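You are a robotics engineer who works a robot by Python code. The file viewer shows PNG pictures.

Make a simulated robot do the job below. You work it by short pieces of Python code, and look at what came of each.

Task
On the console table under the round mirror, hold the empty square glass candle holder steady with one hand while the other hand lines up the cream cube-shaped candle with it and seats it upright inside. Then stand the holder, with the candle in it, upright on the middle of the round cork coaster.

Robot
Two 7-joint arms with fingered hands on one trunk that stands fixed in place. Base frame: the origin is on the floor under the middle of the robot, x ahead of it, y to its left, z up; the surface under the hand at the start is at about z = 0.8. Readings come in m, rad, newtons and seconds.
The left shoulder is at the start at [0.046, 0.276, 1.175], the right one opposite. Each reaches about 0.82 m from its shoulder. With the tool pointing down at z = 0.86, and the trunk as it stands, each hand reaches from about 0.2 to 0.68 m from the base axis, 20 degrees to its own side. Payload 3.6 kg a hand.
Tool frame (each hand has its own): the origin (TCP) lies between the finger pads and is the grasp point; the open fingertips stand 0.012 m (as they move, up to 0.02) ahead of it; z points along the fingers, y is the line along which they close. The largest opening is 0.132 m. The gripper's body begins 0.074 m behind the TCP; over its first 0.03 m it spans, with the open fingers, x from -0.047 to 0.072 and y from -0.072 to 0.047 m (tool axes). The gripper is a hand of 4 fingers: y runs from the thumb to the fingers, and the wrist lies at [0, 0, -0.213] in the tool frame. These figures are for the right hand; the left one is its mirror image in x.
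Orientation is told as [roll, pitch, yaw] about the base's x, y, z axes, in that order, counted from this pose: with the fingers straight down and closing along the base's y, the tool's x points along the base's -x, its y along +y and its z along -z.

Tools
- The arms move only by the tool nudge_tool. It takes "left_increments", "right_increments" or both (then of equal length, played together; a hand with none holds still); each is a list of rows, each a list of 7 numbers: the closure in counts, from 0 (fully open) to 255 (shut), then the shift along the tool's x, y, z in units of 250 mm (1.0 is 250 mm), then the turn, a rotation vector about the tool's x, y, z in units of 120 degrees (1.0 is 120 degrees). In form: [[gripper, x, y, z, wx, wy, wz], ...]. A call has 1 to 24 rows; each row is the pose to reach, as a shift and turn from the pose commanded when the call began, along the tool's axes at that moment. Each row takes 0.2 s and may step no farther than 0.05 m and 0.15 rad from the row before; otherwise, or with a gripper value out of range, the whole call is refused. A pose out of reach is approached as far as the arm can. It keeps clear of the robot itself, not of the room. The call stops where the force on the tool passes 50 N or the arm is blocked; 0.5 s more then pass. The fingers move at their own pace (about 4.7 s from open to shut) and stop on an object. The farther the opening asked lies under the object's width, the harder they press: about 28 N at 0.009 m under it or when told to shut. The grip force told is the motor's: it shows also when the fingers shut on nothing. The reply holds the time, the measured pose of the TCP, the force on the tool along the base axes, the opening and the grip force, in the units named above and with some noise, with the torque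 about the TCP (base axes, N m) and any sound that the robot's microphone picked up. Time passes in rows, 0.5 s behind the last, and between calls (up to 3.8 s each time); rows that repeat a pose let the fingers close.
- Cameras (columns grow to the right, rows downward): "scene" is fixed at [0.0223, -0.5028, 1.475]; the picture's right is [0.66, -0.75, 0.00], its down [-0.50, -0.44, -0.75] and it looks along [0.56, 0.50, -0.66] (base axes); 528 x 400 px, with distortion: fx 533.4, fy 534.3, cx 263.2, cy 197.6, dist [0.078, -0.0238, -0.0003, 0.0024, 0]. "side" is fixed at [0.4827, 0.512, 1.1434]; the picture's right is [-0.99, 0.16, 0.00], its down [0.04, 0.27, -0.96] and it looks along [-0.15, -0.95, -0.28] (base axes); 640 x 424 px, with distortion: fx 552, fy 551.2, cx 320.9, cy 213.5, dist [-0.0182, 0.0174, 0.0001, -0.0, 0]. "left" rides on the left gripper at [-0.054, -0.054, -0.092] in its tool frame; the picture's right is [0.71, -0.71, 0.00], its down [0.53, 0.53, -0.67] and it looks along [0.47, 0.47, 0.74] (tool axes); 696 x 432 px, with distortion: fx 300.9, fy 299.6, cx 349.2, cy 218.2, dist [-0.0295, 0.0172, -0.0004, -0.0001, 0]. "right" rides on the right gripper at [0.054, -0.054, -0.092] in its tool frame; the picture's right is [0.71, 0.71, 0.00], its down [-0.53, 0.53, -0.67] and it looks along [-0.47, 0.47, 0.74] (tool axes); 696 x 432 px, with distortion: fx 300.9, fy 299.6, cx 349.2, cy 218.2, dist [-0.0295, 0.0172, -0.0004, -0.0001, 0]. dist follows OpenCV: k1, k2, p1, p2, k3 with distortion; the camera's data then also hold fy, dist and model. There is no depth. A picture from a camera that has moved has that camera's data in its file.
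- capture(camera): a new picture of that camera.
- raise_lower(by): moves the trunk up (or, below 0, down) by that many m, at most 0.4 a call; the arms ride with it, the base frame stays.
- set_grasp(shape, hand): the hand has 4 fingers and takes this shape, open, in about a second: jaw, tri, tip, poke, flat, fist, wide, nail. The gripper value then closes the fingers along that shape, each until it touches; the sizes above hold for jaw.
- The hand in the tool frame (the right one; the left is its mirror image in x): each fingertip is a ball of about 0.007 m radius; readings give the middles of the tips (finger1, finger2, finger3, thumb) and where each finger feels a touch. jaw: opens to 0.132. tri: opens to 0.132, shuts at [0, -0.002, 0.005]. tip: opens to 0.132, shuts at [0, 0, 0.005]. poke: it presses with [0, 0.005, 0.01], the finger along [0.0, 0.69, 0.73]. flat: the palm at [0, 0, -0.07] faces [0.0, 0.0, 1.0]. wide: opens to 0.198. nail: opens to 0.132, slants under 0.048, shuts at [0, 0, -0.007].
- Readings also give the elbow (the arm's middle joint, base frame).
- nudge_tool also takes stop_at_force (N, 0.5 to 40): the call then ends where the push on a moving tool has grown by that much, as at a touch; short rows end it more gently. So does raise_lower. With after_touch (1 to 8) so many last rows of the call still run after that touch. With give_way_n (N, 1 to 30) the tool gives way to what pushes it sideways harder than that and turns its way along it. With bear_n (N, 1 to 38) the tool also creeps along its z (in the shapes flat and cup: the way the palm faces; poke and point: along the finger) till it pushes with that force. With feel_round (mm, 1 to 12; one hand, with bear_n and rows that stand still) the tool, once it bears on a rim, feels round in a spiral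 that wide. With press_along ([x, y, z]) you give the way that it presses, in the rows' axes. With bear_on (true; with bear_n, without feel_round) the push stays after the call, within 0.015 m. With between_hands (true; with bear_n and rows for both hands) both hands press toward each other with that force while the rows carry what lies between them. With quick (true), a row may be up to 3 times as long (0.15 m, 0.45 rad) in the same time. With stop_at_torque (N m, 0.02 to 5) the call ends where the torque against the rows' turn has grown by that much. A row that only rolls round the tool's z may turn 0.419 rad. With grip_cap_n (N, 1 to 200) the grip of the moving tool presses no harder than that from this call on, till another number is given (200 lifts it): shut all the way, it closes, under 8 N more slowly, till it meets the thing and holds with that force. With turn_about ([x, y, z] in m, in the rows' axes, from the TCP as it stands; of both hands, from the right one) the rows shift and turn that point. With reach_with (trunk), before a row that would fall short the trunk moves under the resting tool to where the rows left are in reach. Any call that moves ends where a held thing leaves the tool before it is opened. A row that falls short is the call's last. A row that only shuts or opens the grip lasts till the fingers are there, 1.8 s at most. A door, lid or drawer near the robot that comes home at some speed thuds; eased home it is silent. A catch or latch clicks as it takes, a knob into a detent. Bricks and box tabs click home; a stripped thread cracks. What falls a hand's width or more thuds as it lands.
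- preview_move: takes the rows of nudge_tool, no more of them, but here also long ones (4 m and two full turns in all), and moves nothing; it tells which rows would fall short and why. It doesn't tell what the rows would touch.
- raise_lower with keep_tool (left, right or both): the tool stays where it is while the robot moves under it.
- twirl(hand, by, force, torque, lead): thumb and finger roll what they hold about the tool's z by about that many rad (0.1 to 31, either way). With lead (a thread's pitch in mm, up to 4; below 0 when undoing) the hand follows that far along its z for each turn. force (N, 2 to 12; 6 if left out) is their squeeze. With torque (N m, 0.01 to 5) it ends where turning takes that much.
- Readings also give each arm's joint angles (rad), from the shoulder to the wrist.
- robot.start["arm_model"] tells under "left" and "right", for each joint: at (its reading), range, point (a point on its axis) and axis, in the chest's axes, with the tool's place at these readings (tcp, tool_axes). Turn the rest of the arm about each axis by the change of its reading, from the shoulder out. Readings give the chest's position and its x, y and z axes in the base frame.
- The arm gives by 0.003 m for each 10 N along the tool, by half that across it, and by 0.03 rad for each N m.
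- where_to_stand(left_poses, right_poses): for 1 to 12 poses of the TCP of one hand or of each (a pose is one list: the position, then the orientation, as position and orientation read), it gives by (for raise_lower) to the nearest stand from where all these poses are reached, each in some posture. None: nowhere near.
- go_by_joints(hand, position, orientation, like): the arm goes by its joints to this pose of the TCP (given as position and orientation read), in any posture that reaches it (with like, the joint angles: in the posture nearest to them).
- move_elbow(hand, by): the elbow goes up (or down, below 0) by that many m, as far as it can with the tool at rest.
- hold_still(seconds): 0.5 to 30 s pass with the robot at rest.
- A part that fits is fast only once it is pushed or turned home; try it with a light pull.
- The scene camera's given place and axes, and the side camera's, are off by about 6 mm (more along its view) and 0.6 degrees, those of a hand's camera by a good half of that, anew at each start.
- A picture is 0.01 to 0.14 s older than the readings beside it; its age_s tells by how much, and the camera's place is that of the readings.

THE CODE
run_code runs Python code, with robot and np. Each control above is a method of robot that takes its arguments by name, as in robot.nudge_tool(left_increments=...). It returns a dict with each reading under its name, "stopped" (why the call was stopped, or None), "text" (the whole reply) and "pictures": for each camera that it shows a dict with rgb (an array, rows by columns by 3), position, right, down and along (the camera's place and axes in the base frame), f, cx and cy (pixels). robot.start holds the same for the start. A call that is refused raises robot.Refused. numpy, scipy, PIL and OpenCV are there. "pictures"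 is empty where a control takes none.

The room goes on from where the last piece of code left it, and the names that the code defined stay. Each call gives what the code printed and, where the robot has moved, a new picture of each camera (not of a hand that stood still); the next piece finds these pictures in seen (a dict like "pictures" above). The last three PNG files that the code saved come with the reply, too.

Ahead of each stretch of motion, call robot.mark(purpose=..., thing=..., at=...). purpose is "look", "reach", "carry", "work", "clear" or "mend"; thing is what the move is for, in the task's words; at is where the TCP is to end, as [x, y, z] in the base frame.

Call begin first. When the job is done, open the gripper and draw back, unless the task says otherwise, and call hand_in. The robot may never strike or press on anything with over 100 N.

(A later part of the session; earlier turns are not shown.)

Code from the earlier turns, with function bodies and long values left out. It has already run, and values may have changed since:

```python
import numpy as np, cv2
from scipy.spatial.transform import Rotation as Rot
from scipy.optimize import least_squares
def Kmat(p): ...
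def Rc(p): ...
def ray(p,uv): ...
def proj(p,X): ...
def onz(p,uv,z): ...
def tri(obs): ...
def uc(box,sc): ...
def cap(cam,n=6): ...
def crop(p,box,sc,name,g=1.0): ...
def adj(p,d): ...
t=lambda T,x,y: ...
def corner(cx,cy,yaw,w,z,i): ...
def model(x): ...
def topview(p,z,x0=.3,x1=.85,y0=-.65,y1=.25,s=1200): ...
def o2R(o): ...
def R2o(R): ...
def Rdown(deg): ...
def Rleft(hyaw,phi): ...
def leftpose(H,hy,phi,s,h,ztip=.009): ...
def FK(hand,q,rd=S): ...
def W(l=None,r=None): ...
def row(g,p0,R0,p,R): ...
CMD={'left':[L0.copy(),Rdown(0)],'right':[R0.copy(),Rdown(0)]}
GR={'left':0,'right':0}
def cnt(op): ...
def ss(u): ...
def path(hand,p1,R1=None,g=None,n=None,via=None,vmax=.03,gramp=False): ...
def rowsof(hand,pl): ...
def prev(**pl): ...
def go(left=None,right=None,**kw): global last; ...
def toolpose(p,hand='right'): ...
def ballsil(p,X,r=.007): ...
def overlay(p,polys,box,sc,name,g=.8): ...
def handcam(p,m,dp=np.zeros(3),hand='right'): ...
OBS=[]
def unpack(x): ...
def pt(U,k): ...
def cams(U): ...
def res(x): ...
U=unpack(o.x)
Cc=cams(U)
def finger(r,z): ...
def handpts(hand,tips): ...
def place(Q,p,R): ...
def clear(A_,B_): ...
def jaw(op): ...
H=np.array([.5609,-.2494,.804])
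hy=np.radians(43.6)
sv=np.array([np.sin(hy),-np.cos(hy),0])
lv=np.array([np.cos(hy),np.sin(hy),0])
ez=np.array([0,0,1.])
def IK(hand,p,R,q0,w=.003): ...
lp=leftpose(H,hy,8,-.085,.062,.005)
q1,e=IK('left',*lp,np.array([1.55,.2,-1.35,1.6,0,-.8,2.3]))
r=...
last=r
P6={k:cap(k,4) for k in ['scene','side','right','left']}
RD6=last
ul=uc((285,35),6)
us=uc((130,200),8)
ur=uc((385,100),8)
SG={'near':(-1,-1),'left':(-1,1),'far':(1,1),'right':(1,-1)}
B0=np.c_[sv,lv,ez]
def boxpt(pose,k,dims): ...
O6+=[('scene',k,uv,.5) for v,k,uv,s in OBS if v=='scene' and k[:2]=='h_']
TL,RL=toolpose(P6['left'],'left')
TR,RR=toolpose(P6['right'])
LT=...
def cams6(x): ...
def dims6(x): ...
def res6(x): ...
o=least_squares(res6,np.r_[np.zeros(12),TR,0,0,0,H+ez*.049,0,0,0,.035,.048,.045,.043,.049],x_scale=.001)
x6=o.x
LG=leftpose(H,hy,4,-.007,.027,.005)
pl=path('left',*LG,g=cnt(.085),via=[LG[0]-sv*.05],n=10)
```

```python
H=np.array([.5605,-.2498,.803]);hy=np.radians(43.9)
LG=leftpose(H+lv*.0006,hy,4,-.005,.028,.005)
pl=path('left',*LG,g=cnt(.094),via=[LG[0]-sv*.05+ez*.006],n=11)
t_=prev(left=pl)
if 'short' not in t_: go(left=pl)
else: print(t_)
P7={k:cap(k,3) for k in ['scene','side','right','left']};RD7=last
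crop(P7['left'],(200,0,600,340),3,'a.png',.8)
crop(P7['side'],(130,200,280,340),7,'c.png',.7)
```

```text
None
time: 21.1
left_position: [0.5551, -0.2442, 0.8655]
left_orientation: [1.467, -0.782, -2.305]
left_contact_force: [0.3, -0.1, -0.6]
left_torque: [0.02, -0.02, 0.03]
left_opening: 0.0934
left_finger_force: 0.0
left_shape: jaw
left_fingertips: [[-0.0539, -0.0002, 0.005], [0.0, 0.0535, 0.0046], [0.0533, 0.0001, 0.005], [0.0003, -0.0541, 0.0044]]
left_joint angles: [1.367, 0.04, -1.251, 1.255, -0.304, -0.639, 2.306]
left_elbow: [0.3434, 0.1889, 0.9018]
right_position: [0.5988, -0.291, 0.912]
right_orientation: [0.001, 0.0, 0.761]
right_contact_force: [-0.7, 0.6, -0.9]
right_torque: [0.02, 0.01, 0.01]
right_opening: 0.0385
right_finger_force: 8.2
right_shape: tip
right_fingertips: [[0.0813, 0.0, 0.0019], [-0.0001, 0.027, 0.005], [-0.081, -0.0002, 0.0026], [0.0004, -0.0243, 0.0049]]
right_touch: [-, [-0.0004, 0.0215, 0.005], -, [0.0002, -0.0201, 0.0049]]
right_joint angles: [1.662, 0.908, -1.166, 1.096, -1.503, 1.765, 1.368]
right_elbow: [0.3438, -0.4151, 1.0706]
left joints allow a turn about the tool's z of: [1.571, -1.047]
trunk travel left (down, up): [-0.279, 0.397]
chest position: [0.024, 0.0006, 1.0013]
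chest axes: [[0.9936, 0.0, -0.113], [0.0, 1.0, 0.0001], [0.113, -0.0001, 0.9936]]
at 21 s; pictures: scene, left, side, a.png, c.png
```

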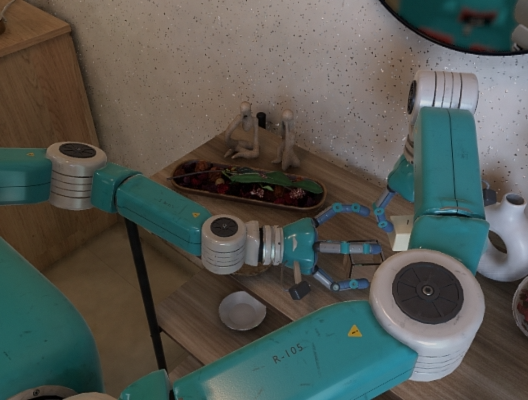

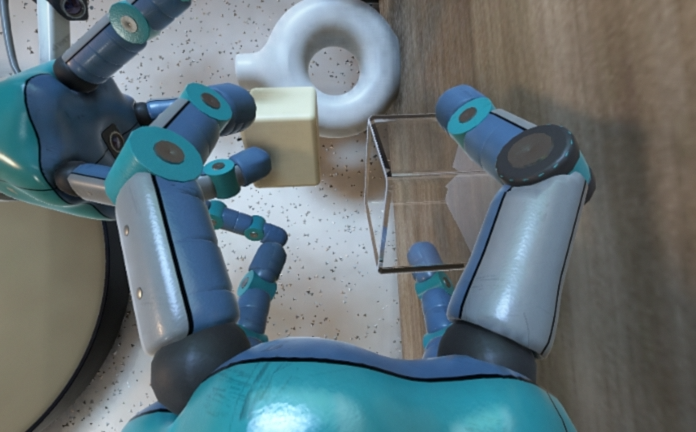

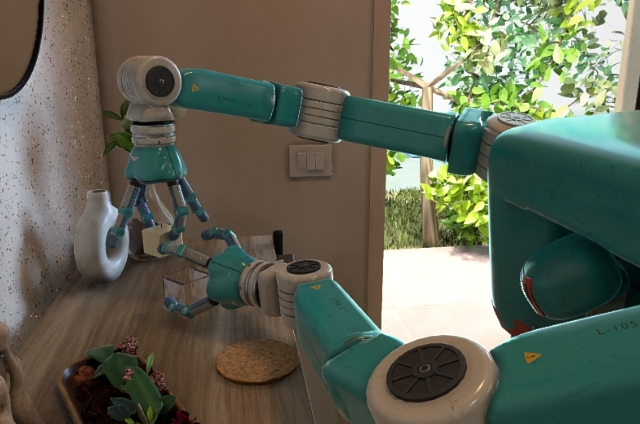

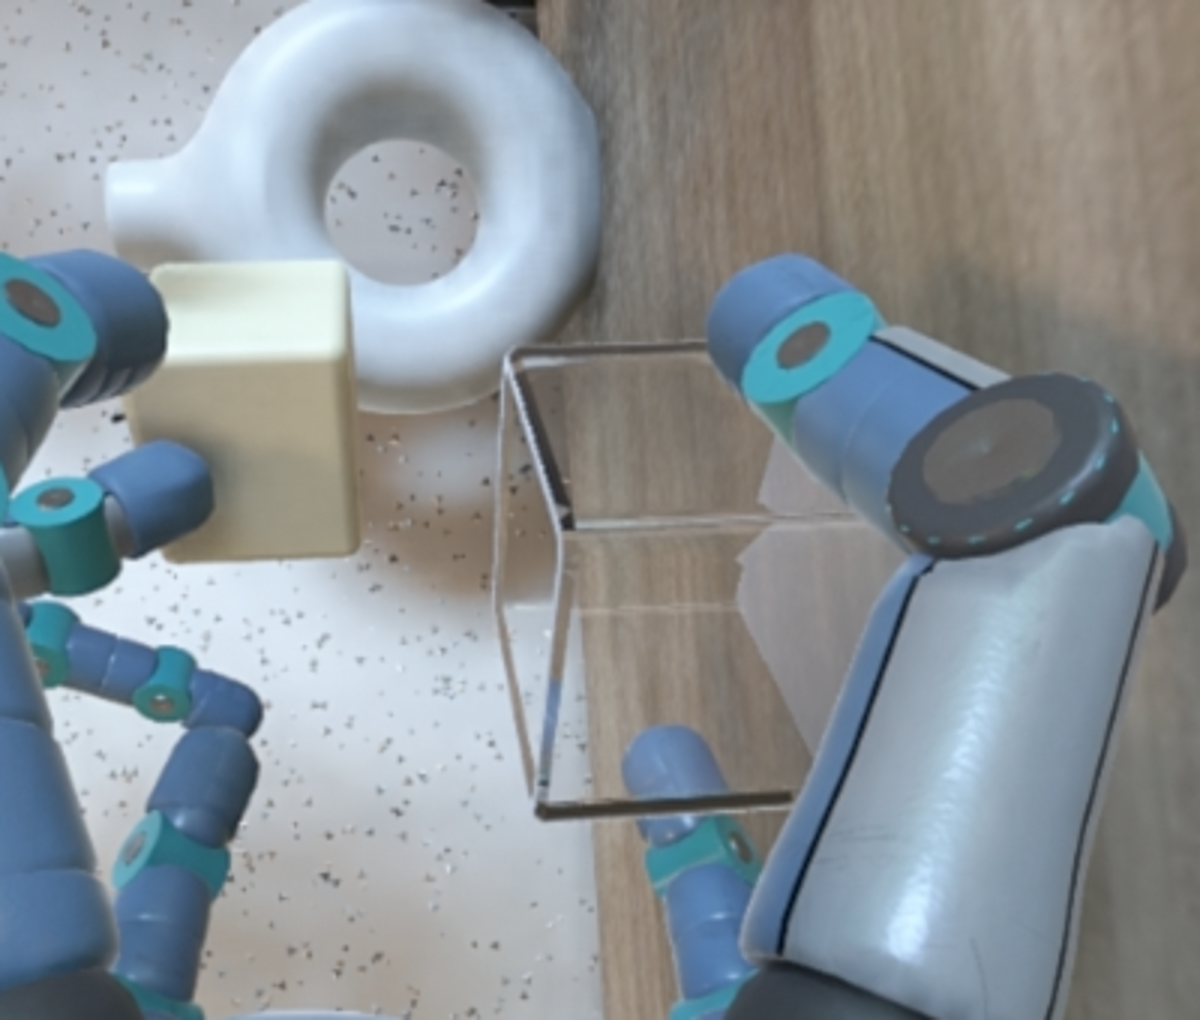

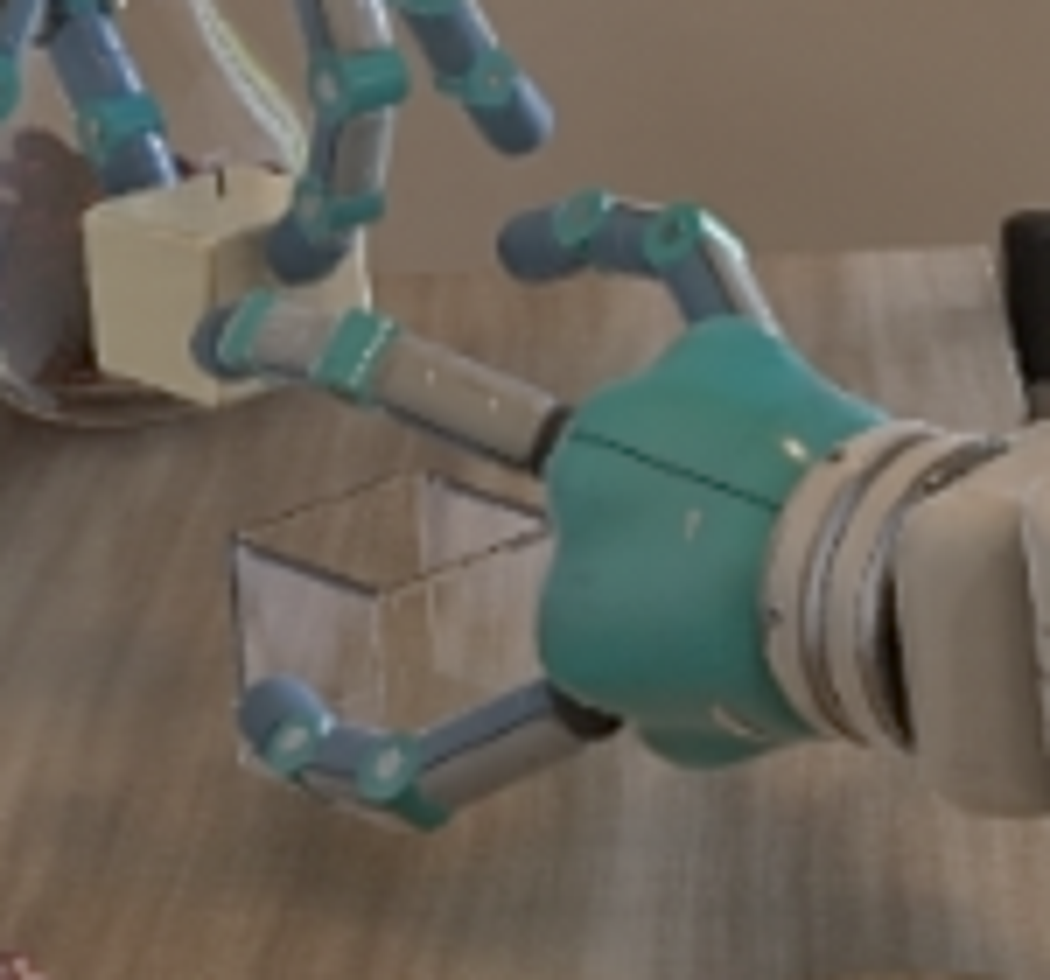

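```python
u7=uc((200,0),3);cl=handcam(P7['left'],x6[:6],hand='left');D=dims6(x6)
ob=dict(h_near=(563,527),h_left=(540,808),h_far=(496,612),h_right=(510,358),hi_far=(738,607))
o=least_squares(lambda y:np.concatenate([proj(cl,boxpt(np.r_[y[:3],0,0,y[3]],k,D))[0]-u7(*v) for k,v in ob.items()]),np.r_[H+ez*.05,0],x_scale=.001)
T7=toolpose(P7['left'],'left')[0];off=B0.T@(o.x[:3]-T7);print(o.x,o.fun,off)
if abs(off[1])<.002:
    robot.mark(purpose="work",thing="square glass candle holder (hold it steady)",at=list(map(float,CMD['left'][0])))
    go(left=[(cnt(.071),*CMD['left'])]*4,grip_cap_n=6)
```

```text
[ 0.5598 -0.2494  0.8523  0.0453] [ 0.5612 -0.6064 -0.7873  1.1022  0.9071  0.3597 -0.1568  0.8348 -0.655  -1.7913] [ 0.0072  0.0009 -0.0133]
None
time: 23.0
left_position: [0.5552, -0.2439, 0.8651]
left_orientation: [1.467, -0.782, -2.303]
left_contact_force: [-0.1, -0.2, 0.7]
left_mean force: [0.02, 0.08, -0.1]
left_torque: [-0.04, -0.01, 0.03]
left_opening: 0.0718
left_finger_force: 0.4
left_shape: jaw
left_fingertips: [[-0.0374, 0.0001, 0.0046], [0.0, 0.0371, 0.0055], [0.0435, 0.0001, 0.0047], [-0.0006, -0.0453, 0.0053]]
left_touch: [-, -, [0.0405, -0.0042, 0.0053], [0.0029, -0.042, 0.0045]]
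left_joint angles: [1.365, 0.042, -1.251, 1.257, -0.304, -0.639, 2.306]
left_elbow: [0.3434, 0.1889, 0.9018]
right_position: [0.5989, -0.291, 0.912]
right_orientation: [0.001, 0.0, 0.761]
right_contact_force: [0.2, -0.1, 0.0]
right_mean force: [-0.02, -0.04, -0.53]
right_torque: [0.02, 0.02, 0.01]
right_opening: 0.0385
right_finger_force: 8.2
right_shape: tip
right_fingertips: [[0.0822, 0.0003, 0.0019], [-0.0001, 0.027, 0.005], [-0.0823, 0.0001, 0.002], [0.0004, -0.0243, 0.0049]]
right_touch: [-, [0.0, 0.0217, 0.0048], -, [0.0, -0.0203, 0.0048]]
right_joint angles: [1.662, 0.908, -1.166, 1.096, -1.503, 1.765, 1.368]
right_elbow: [0.3438, -0.4151, 1.0706]
left joints allow a turn about the tool's z of: [1.571, -1.047]
trunk travel left (down, up): [-0.279, 0.397]
chest position: [0.0241, 0.0006, 1.0013]
chest axes: [[0.9936, 0.0, -0.1131], [0.0, 1.0, 0.0001], [0.1131, -0.0001, 0.9936]]
at 23 s; pictures: scene, left, side
```

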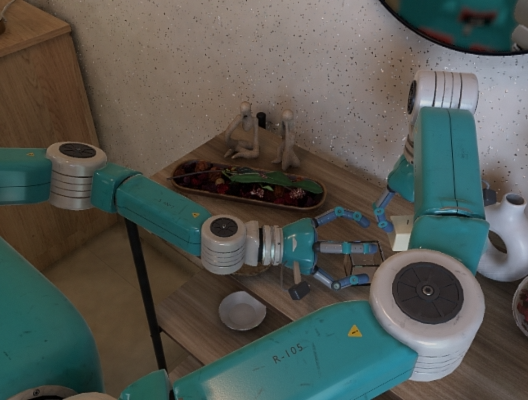

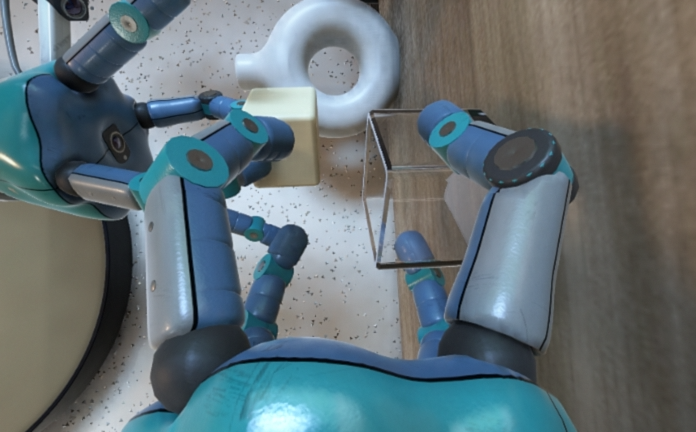

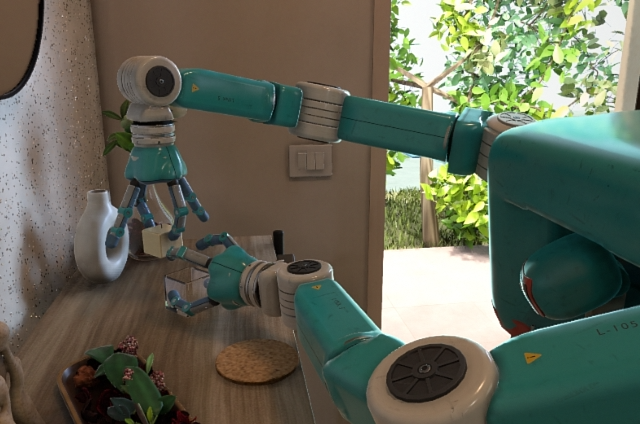

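```python
P8={k:cap(k,3) for k in ['scene','side','right','left']};RD8=last
cl=handcam(P8['left'],x6[:6],hand='left');T8,R8=toolpose(P8['left'],'left')
overlay(cl,[ballsil(cl,T8+R8@(np.array(f)-[0,0,.0015])) for f in RD8['left_fingertips']],(200,50,560,320),4,'a.png')
crop(P8['right'],(250,50,560,320),4,'b.png',.8)
crop(P8['side'],(130,200,280,340),7,'c.png',.7)
```

```text
at 23 s; pictures: a.png, b.png, c.png
```

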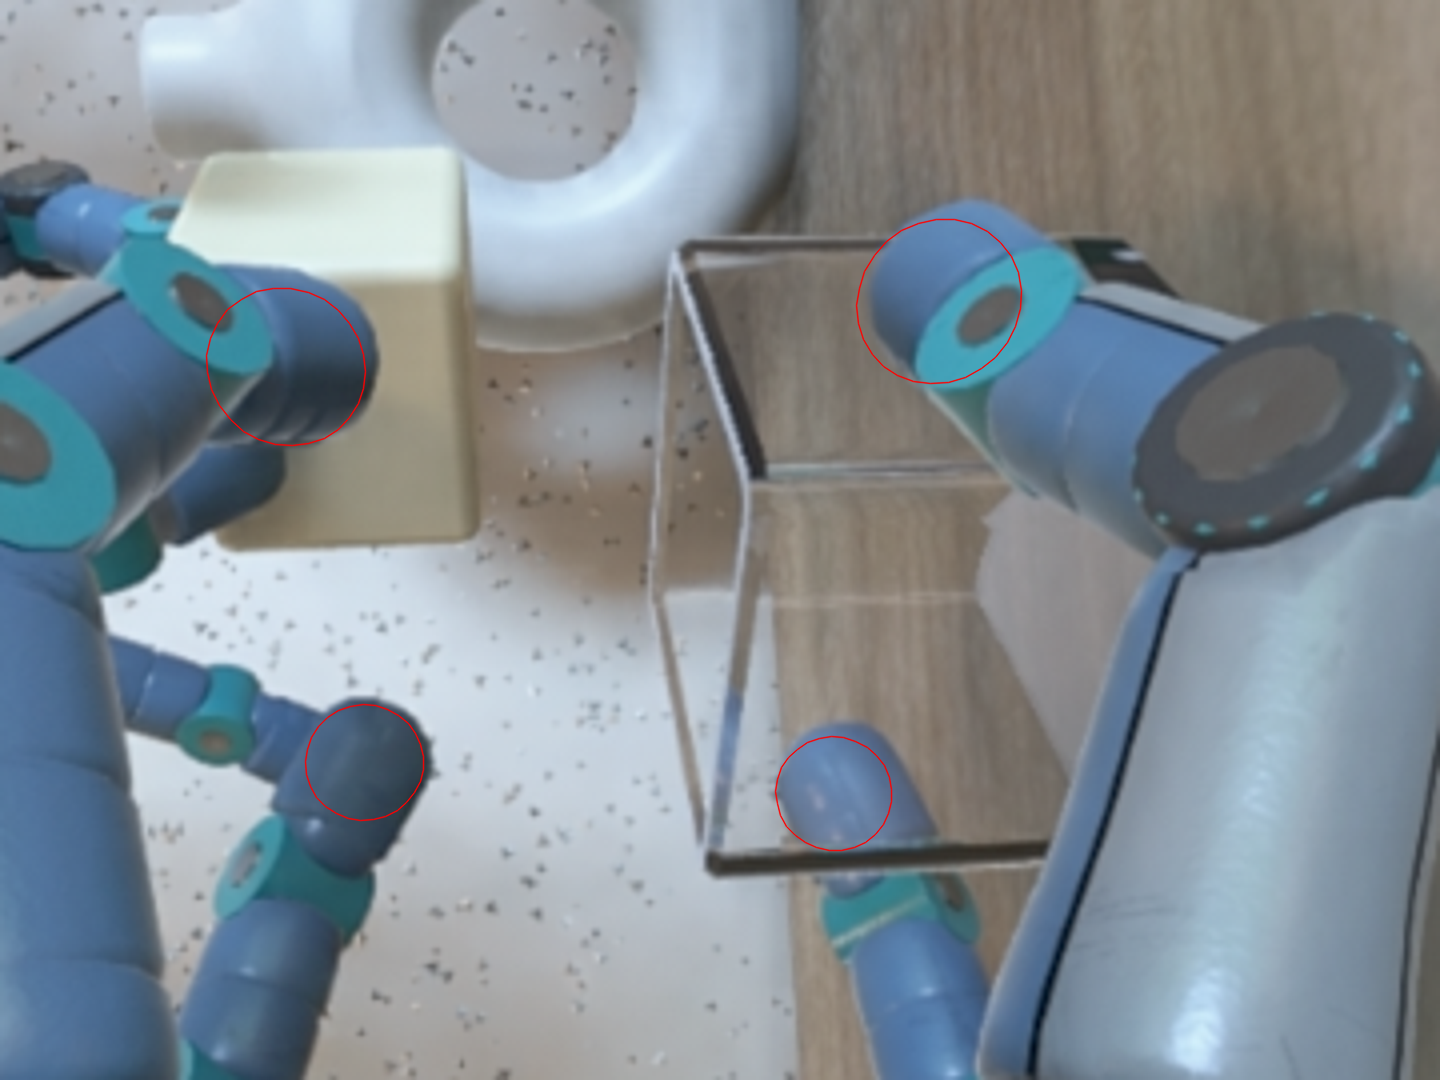

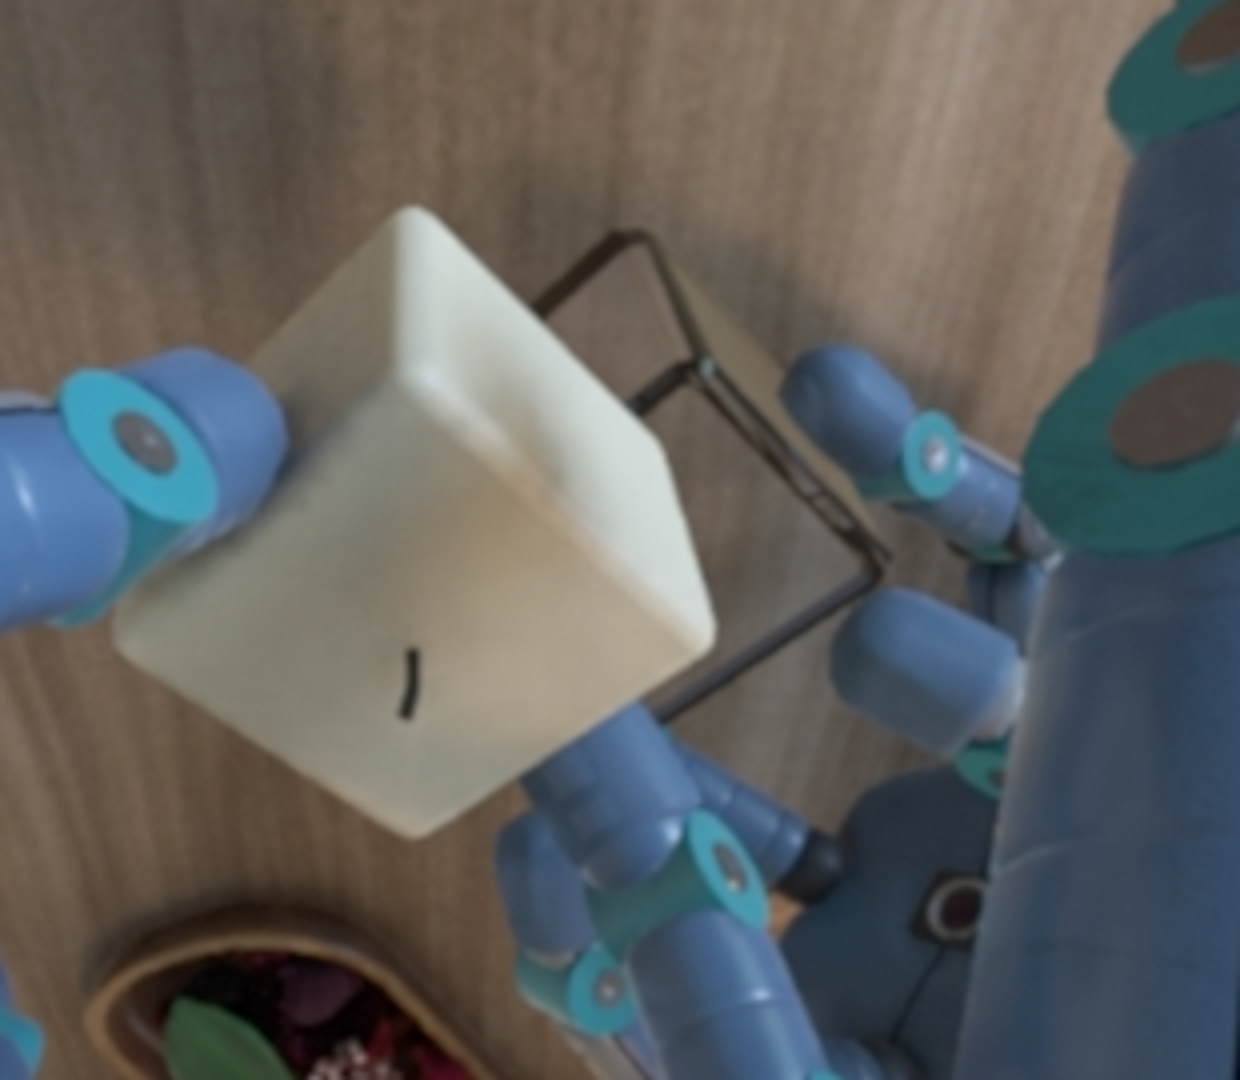

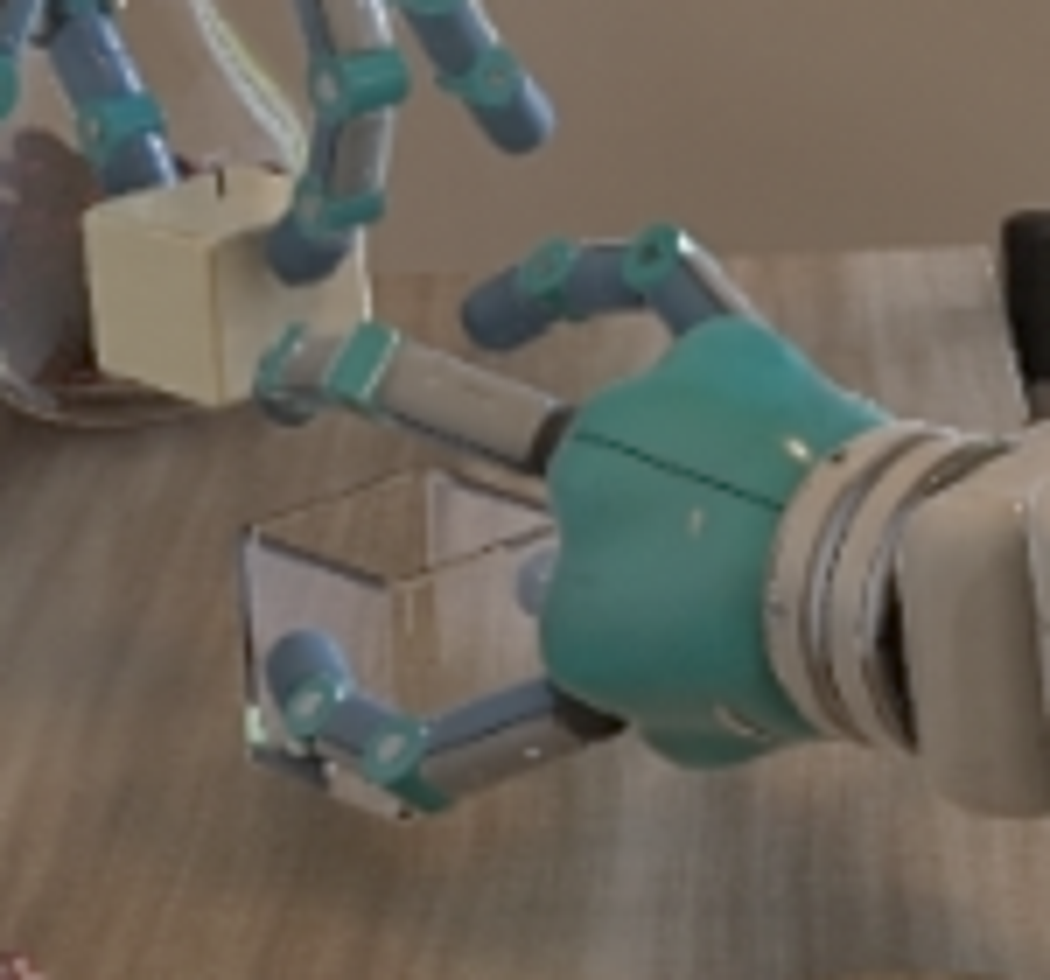

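```python
r=robot.hold_still(seconds=0.5);last=r;print(r['text'])
```

```text
time: 23.5
left_position: [0.5553, -0.2438, 0.865]
left_orientation: [1.467, -0.782, -2.303]
left_contact_force: [0.2, -0.4, 0.2]
left_mean force: [0.01, -0.09, 0.32]
left_torque: [-0.01, 0.01, -0.01]
left_opening: 0.0687
left_finger_force: 2.7
left_shape: jaw
left_fingertips: [[-0.033, -0.0003, 0.0038], [0.0, 0.0327, 0.0035], [0.0424, 0.0004, 0.0051], [0.0003, -0.0444, 0.0046]]
left_touch: [-, -, [0.0387, -0.003, 0.0055], [0.0031, -0.0412, 0.0047]]
left_joint angles: [1.365, 0.042, -1.251, 1.257, -0.304, -0.639, 2.306]
left_elbow: [0.3434, 0.1889, 0.9018]
right_position: [0.5989, -0.291, 0.9119]
right_orientation: [0.001, 0.0, 0.761]
right_contact_force: [0.3, 0.3, -0.8]
right_mean force: [0.0, 0.05, -0.68]
right_torque: [-0.01, -0.01, 0.01]
right_opening: 0.0385
right_finger_force: 7.5
right_shape: tip
right_fingertips: [[0.0822, 0.0003, 0.0019], [-0.0001, 0.027, 0.005], [-0.0823, 0.0001, 0.002], [0.0004, -0.0243, 0.0049]]
right_touch: [-, [0.0005, 0.0218, 0.0045], -, [0.0001, -0.0198, 0.0049]]
right_joint angles: [1.662, 0.908, -1.166, 1.096, -1.503, 1.765, 1.368]
right_elbow: [0.3438, -0.4151, 1.0706]
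trunk travel left (down, up): [-0.279, 0.397]
chest position: [0.0241, 0.0006, 1.0013]
chest axes: [[0.9936, 0.0, -0.1131], [0.0, 1.0, 0.0001], [0.1131, -0.0001, 0.9936]]
at 23 s; pictures: scene, side
```

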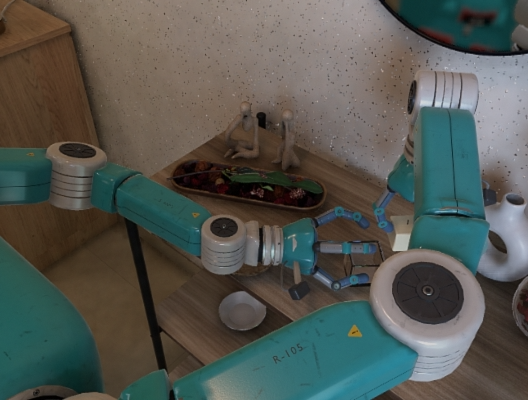

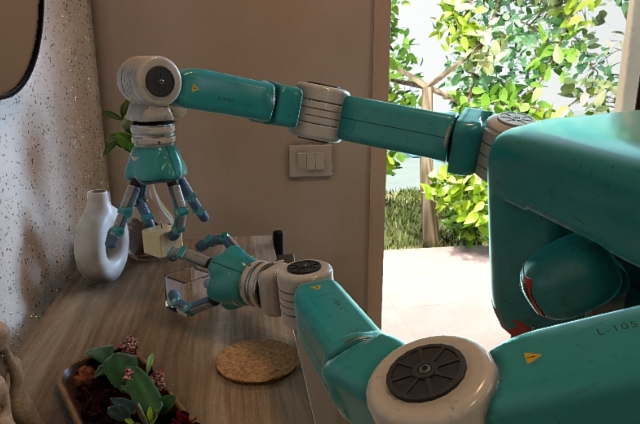

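```python
def brief(r):
    for l in r['text'].split('\n'):
        if not any(w in l for w in ['joint','elbow','trunk','chest','shape']): print(l)
r=robot.hold_still(seconds=1.0);last=r;brief(r)
P9={k:cap(k,3) for k in ['scene','side','right','left']};RD9=last
cl=handcam(P9['left'],x6[:6],hand='left');T8,R8=toolpose(P9['left'],'left')
overlay(cl,[ballsil(cl,T8+R8@(np.array(f)-[0,0,.0015])) for f in RD9['left_fingertips']],(200,50,560,320),4,'a.png')
```

```text
time: 24.5
left_position: [0.5553, -0.2438, 0.865]
left_orientation: [1.466, -0.782, -2.303]
left_contact_force: [-0.3, -0.3, -0.1]
left_mean force: [0.29, 0.17, -0.29]
left_torque: [-0.04, 0.02, -0.04]
left_opening: 0.0712
left_finger_force: 2.8
left_fingertips: [[-0.0369, -0.0001, 0.0041], [-0.0006, 0.0358, 0.005], [0.0433, -0.0006, 0.0057], [0.0003, -0.0444, 0.0046]]
left_touch: [-, -, [0.0402, -0.0035, 0.0058], [0.0029, -0.0416, 0.0057]]
right_position: [0.5989, -0.291, 0.9119]
right_orientation: [0.001, 0.0, 0.761]
right_contact_force: [0.3, 0.3, 0.0]
right_mean force: [-0.1, 0.26, -0.93]
right_torque: [-0.01, 0.0, -0.04]
right_opening: 0.0385
right_finger_force: 8.4
right_fingertips: [[0.0824, -0.0002, 0.0007], [-0.0001, 0.027, 0.005], [-0.0822, -0.0002, 0.0013], [0.0004, -0.0243, 0.0049]]
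right_touch: [-, [0.0003, 0.0225, 0.0053], -, [0.0003, -0.0199, 0.0054]]
at 24 s; pictures: scene, side, a.png
```

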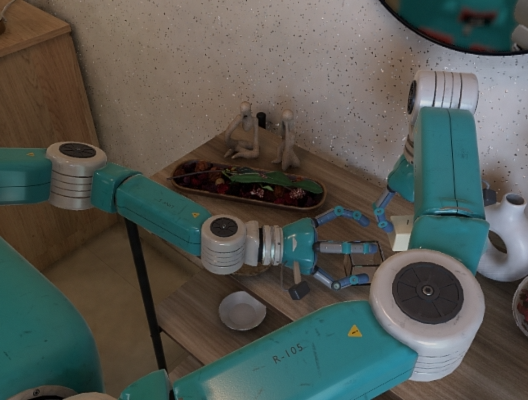

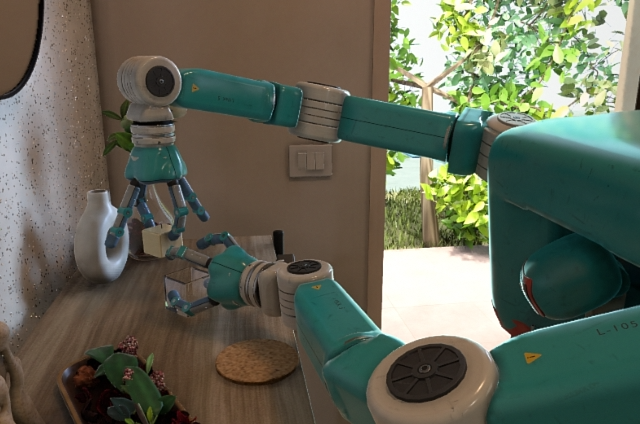

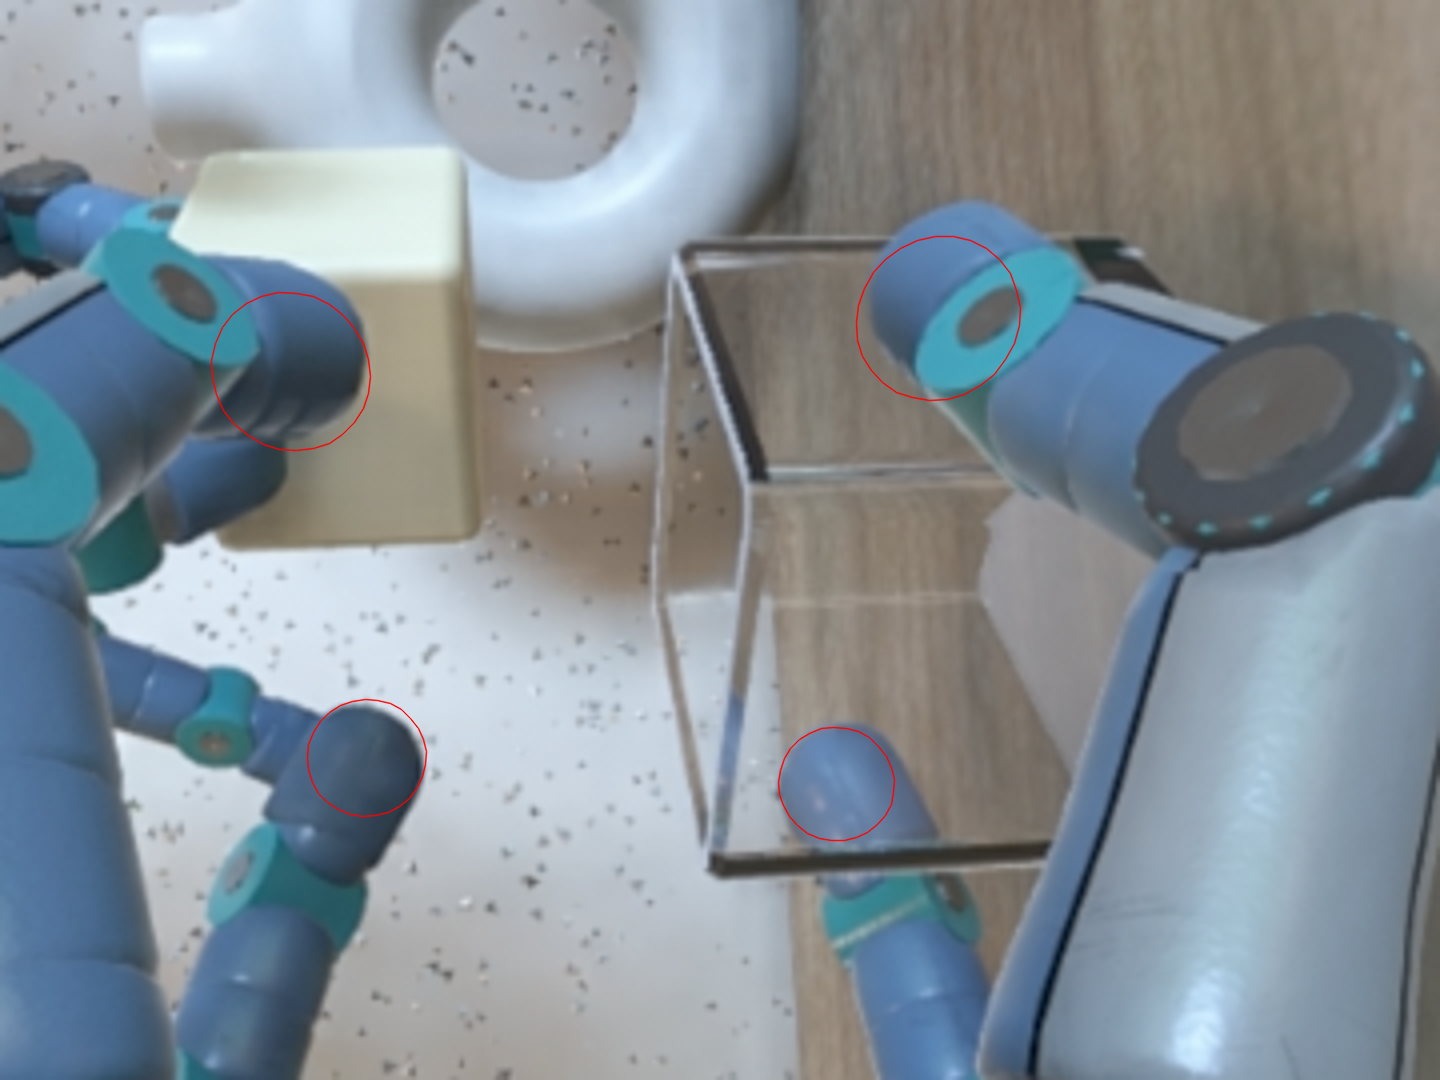

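```python
def finger(r,z):
    def f(a):
        an=np.array([a[0],a[0]-a[1],a[0]-1.5*a[1]]);J=[np.array([.035,-.076])]
        for l,t in zip([.044,.029,.0185],an): J.append(J[-1]+l*np.array([np.sin(t),np.cos(t)]))
        return np.array(J)
    return f(least_squares(lambda a:f(a)[-1]-[r,z],[.8,.7],bounds=([-1,.15],[2,2])).x)
u9=uc((200,50),4)
ob=dict(h_near=(753,480),h_left=(716,866),h_far=(656,605),h_right=(680,258),hi_far=(980,597),hb_right=(1125,240))
o=least_squares(lambda y:np.r_[np.concatenate([proj(cl,boxpt(y,k,D))[0]-u9(*v) for k,v in ob.items()])],np.r_[H+ez*.05,0,0,0],x_scale=.001)
print(o.x,B0.T@o.x[3:],o.fun,B0.T@(o.x[:3]-T8))
QR=handpts('right',RD9['right_fingertips'])
g_=np.linspace(-.0197,.0197,11);cand=np.array([[a_,b_,-.0026,0] for a_ in g_ for b_ in g_])
for ru in [.0365,.032]:
  QL=handpts('left',[[-ru,0,.005],[0,ru,.005],[.0435,0,.005],[0,-.0435,.005]])
  for phi,s,h in [(4,-.005,.028),(4,-.005,.038),(2,-.005,.039),(0,-.005,.040),(2,-.002,.040)]:
    Lq=place(QL,*leftpose(H,hy,phi,s,h,.005))
    print(ru,phi,s,h,[clear(Lq,place(QR,H+sv*a_+ez*b_,Rdown(44))) for a_,b_ in [(0,.063),(0,.087),(.02,.087)]],clear(Lq,place(cand,H+ez*.087,Rdown(44))))
TR,RR=toolpose(P9['right'])
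overlay(Cc['side']|{'rgb':P9['side']['rgb']},[proj(Cc['side'],place(Q,p,R)[i*18:i*18+18,:3]) for Q,p,R in [(QR,TR,RR),(handpts('left',RD9['left_fingertips']),T8,R8)] for i in range(4)],(100,150,300,340),5,'a.png')
```

```text
[ 0.5591 -0.2507  0.8522  0.0056 -0.0125  0.0471] [ 0.0129 -0.0046  0.0471] [ 0.4395 -0.6244 -0.8625  0.4126  0.8379  0.1096 -0.5338  1.3713 -0.9439 -1.1285  0.946  -0.1283] [ 0.0077 -0.0009 -0.0129]
0.0365 4 -0.005 0.028 [(np.float64(0.0171), 29, 40), (np.float64(0.0211), 17, 71), (np.float64(0.0119), 17, 35)] (np.float64(-0.0007), 35, 5)
0.0365 4 -0.005 0.038 [(np.float64(0.0115), 29, 39), (np.float64(0.0193), 79, 23), (np.float64(0.0146), 17, 33)] (np.float64(0.0019), 35, 5)
0.0365 2 -0.005 0.039 [(np.float64(0.0126), 29, 39), (np.float64(0.0215), 21, 26), (np.float64(0.0143), 17, 33)] (np.float64(0.0027), 17, 116)
0.0365 0 -0.005 0.04 [(np.float64(0.0139), 31, 39), (np.float64(0.0226), 22, 26), (np.float64(0.014), 17, 32)] (np.float64(0.0036), 17, 116)
0.0365 2 -0.002 0.04 [(np.float64(0.0104), 29, 39), (np.float64(0.0192), 79, 23), (np.float64(0.0157), 17, 33)] (np.float64(0.0035), 17, 115)
0.032 4 -0.005 0.028 [(np.float64(0.0183), 21, 23), (np.float64(0.0186), 33, 35), (np.float64(0.0084), 17, 35)] (np.float64(-0.0012), 16, 116)
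0.032 4 -0.005 0.038 [(np.float64(0.0145), 29, 39), (np.float64(0.0193), 79, 23), (np.float64(0.0107), 17, 34)] (np.float64(-0.0025), 35, 5)
0.032 2 -0.005 0.039 [(np.float64(0.0153), 29, 39), (np.float64(0.0202), 35, 35), (np.float64(0.0104), 17, 33)] (np.float64(-0.0017), 17, 116)
0.032 0 -0.005 0.04 [(np.float64(0.0164), 29, 39), (np.float64(0.0193), 35, 35), (np.float64(0.0101), 17, 33)] (np.float64(-0.0007), 35, 6)
0.032 2 -0.002 0.04 [(np.float64(0.0133), 29, 39), (np.float64(0.0192), 79, 23), (np.float64(0.0118), 17, 34)] (np.float64(-0.0008), 35, 5)
at 24 s; pictures: a.png
```

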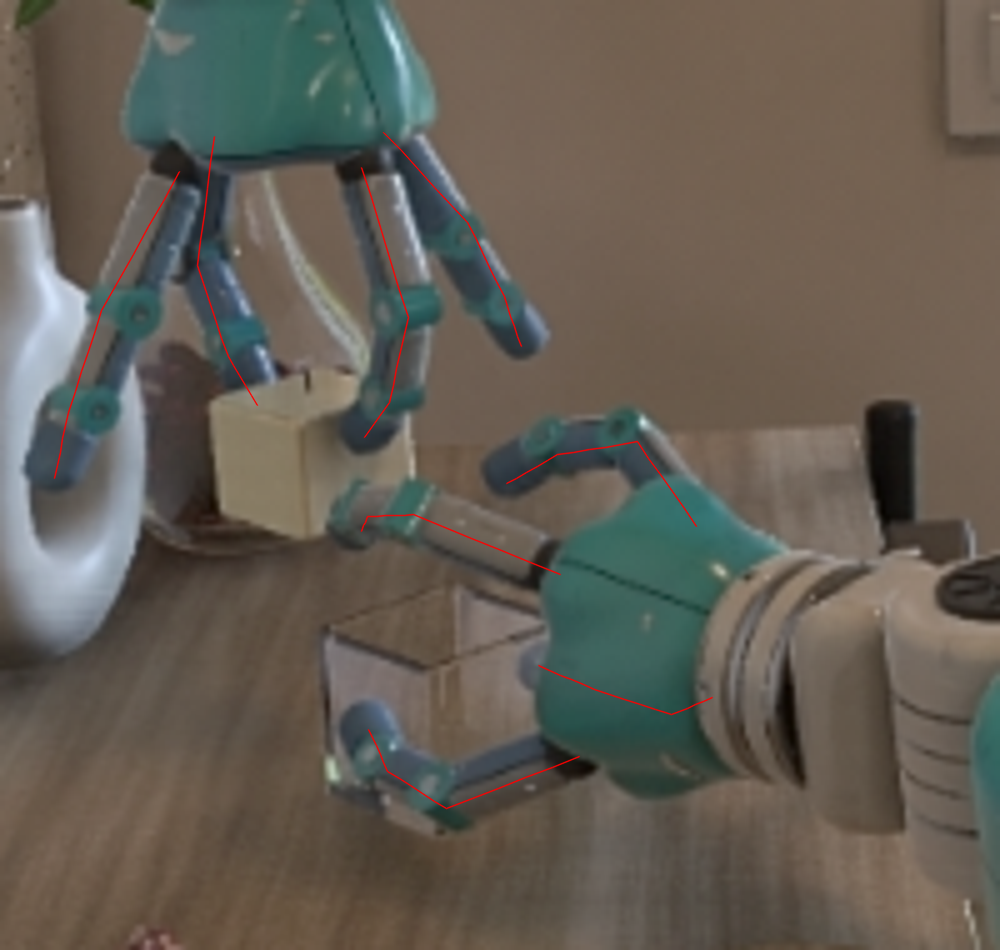

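```python
pL,RLc=CMD['left'];pL2=pL+ez*.0115
robot.mark(purpose="mend",thing="square glass candle holder (hold it higher, clear of the candle's way)",at=list(map(float,pL2)))
go_=cnt(.082);gc=cnt(.071)
L=[(go_,pL,RLc)]*2+[(go_,pL+ez*.0115*ss(u),RLc) for u in [1/3,2/3,1]]+[(gc,pL2,RLc)]*3+[(gc,pL2-ez*.0007,RLc)]*3
Rr=path('right',CMD['right'][0]-ez*.021-sv*.003,n=len(L))
def go(left=None,right=None,**kw):
    global last
    pl={h:v for h,v in (('left',left),('right',right)) if v}
    r=robot.nudge_tool(**{h+'_increments':rowsof(h,v) for h,v in pl.items()},**kw);last=r
    for h,v in pl.items():
        GR[h]=v[-1][0]
        CMD[h]=[np.array(v[-1][1]),v[-1][2]] if not r['stopped'] else [np.array(r[h+'_position']),o2R(r[h+'_orientation'])]
    print(r['stopped']);brief(r);return r
t_=prev(left=L,right=Rr);print(t_)
if 'short' not in t_: go(left=L,right=Rr)
P10={k:cap(k,3) for k in ['scene','side','right','left']};RD10=last
crop(P10['left'],(230,70,510,290),5,'a.png',.8)
crop(P10['right'],(260,70,510,290),5,'b.png',.8)
crop(P10['side'],(130,210,250,330),9,'c.png',.7)
```

```text
every row is in reach
left fingertips at the last pose, as now bent (base frame): [[0.541, -0.267, 0.901], [0.579, -0.231, 0.9], [0.58, -0.226, 0.844], [0.535, -0.268, 0.843]]
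right fingertips at the last pose, as now bent (base frame): [[0.536, -0.343, 0.889], [0.577, -0.267, 0.885], [0.655, -0.23, 0.889], [0.612, -0.304, 0.885]]
None
time: 27.8
left_position: [0.5565, -0.2447, 0.8761]
left_orientation: [1.467, -0.782, -2.303]
left_contact_force: [0.6, -0.3, 0.1]
left_torque: [0.02, -0.04, -0.01]
left_opening: 0.0717
left_finger_force: 0.9
left_fingertips: [[-0.0384, 0.0002, 0.0049], [-0.0006, 0.0384, 0.005], [0.0442, 0.0001, 0.0058], [0.0003, -0.0431, 0.0049]]
left_touch: [-, -, [0.0405, -0.0035, 0.0066], [0.0039, -0.0414, 0.0049]]
right_position: [0.5964, -0.2873, 0.8902]
right_orientation: [0.001, 0.0, 0.761]
right_contact_force: [-0.2, 0.4, -0.8]
right_torque: [-0.02, 0.02, -0.01]
right_opening: 0.0385
right_finger_force: 7.9
right_fingertips: [[0.0831, 0.0, 0.0008], [-0.0001, 0.027, 0.005], [-0.0829, 0.0001, 0.0011], [0.0004, -0.0243, 0.0049]]
right_touch: [-, [-0.0005, 0.0215, 0.0044], -, [0.0006, -0.0206, 0.0049]]
at 28 s; pictures: scene, right, left, side, a.png, b.png, c.png
```

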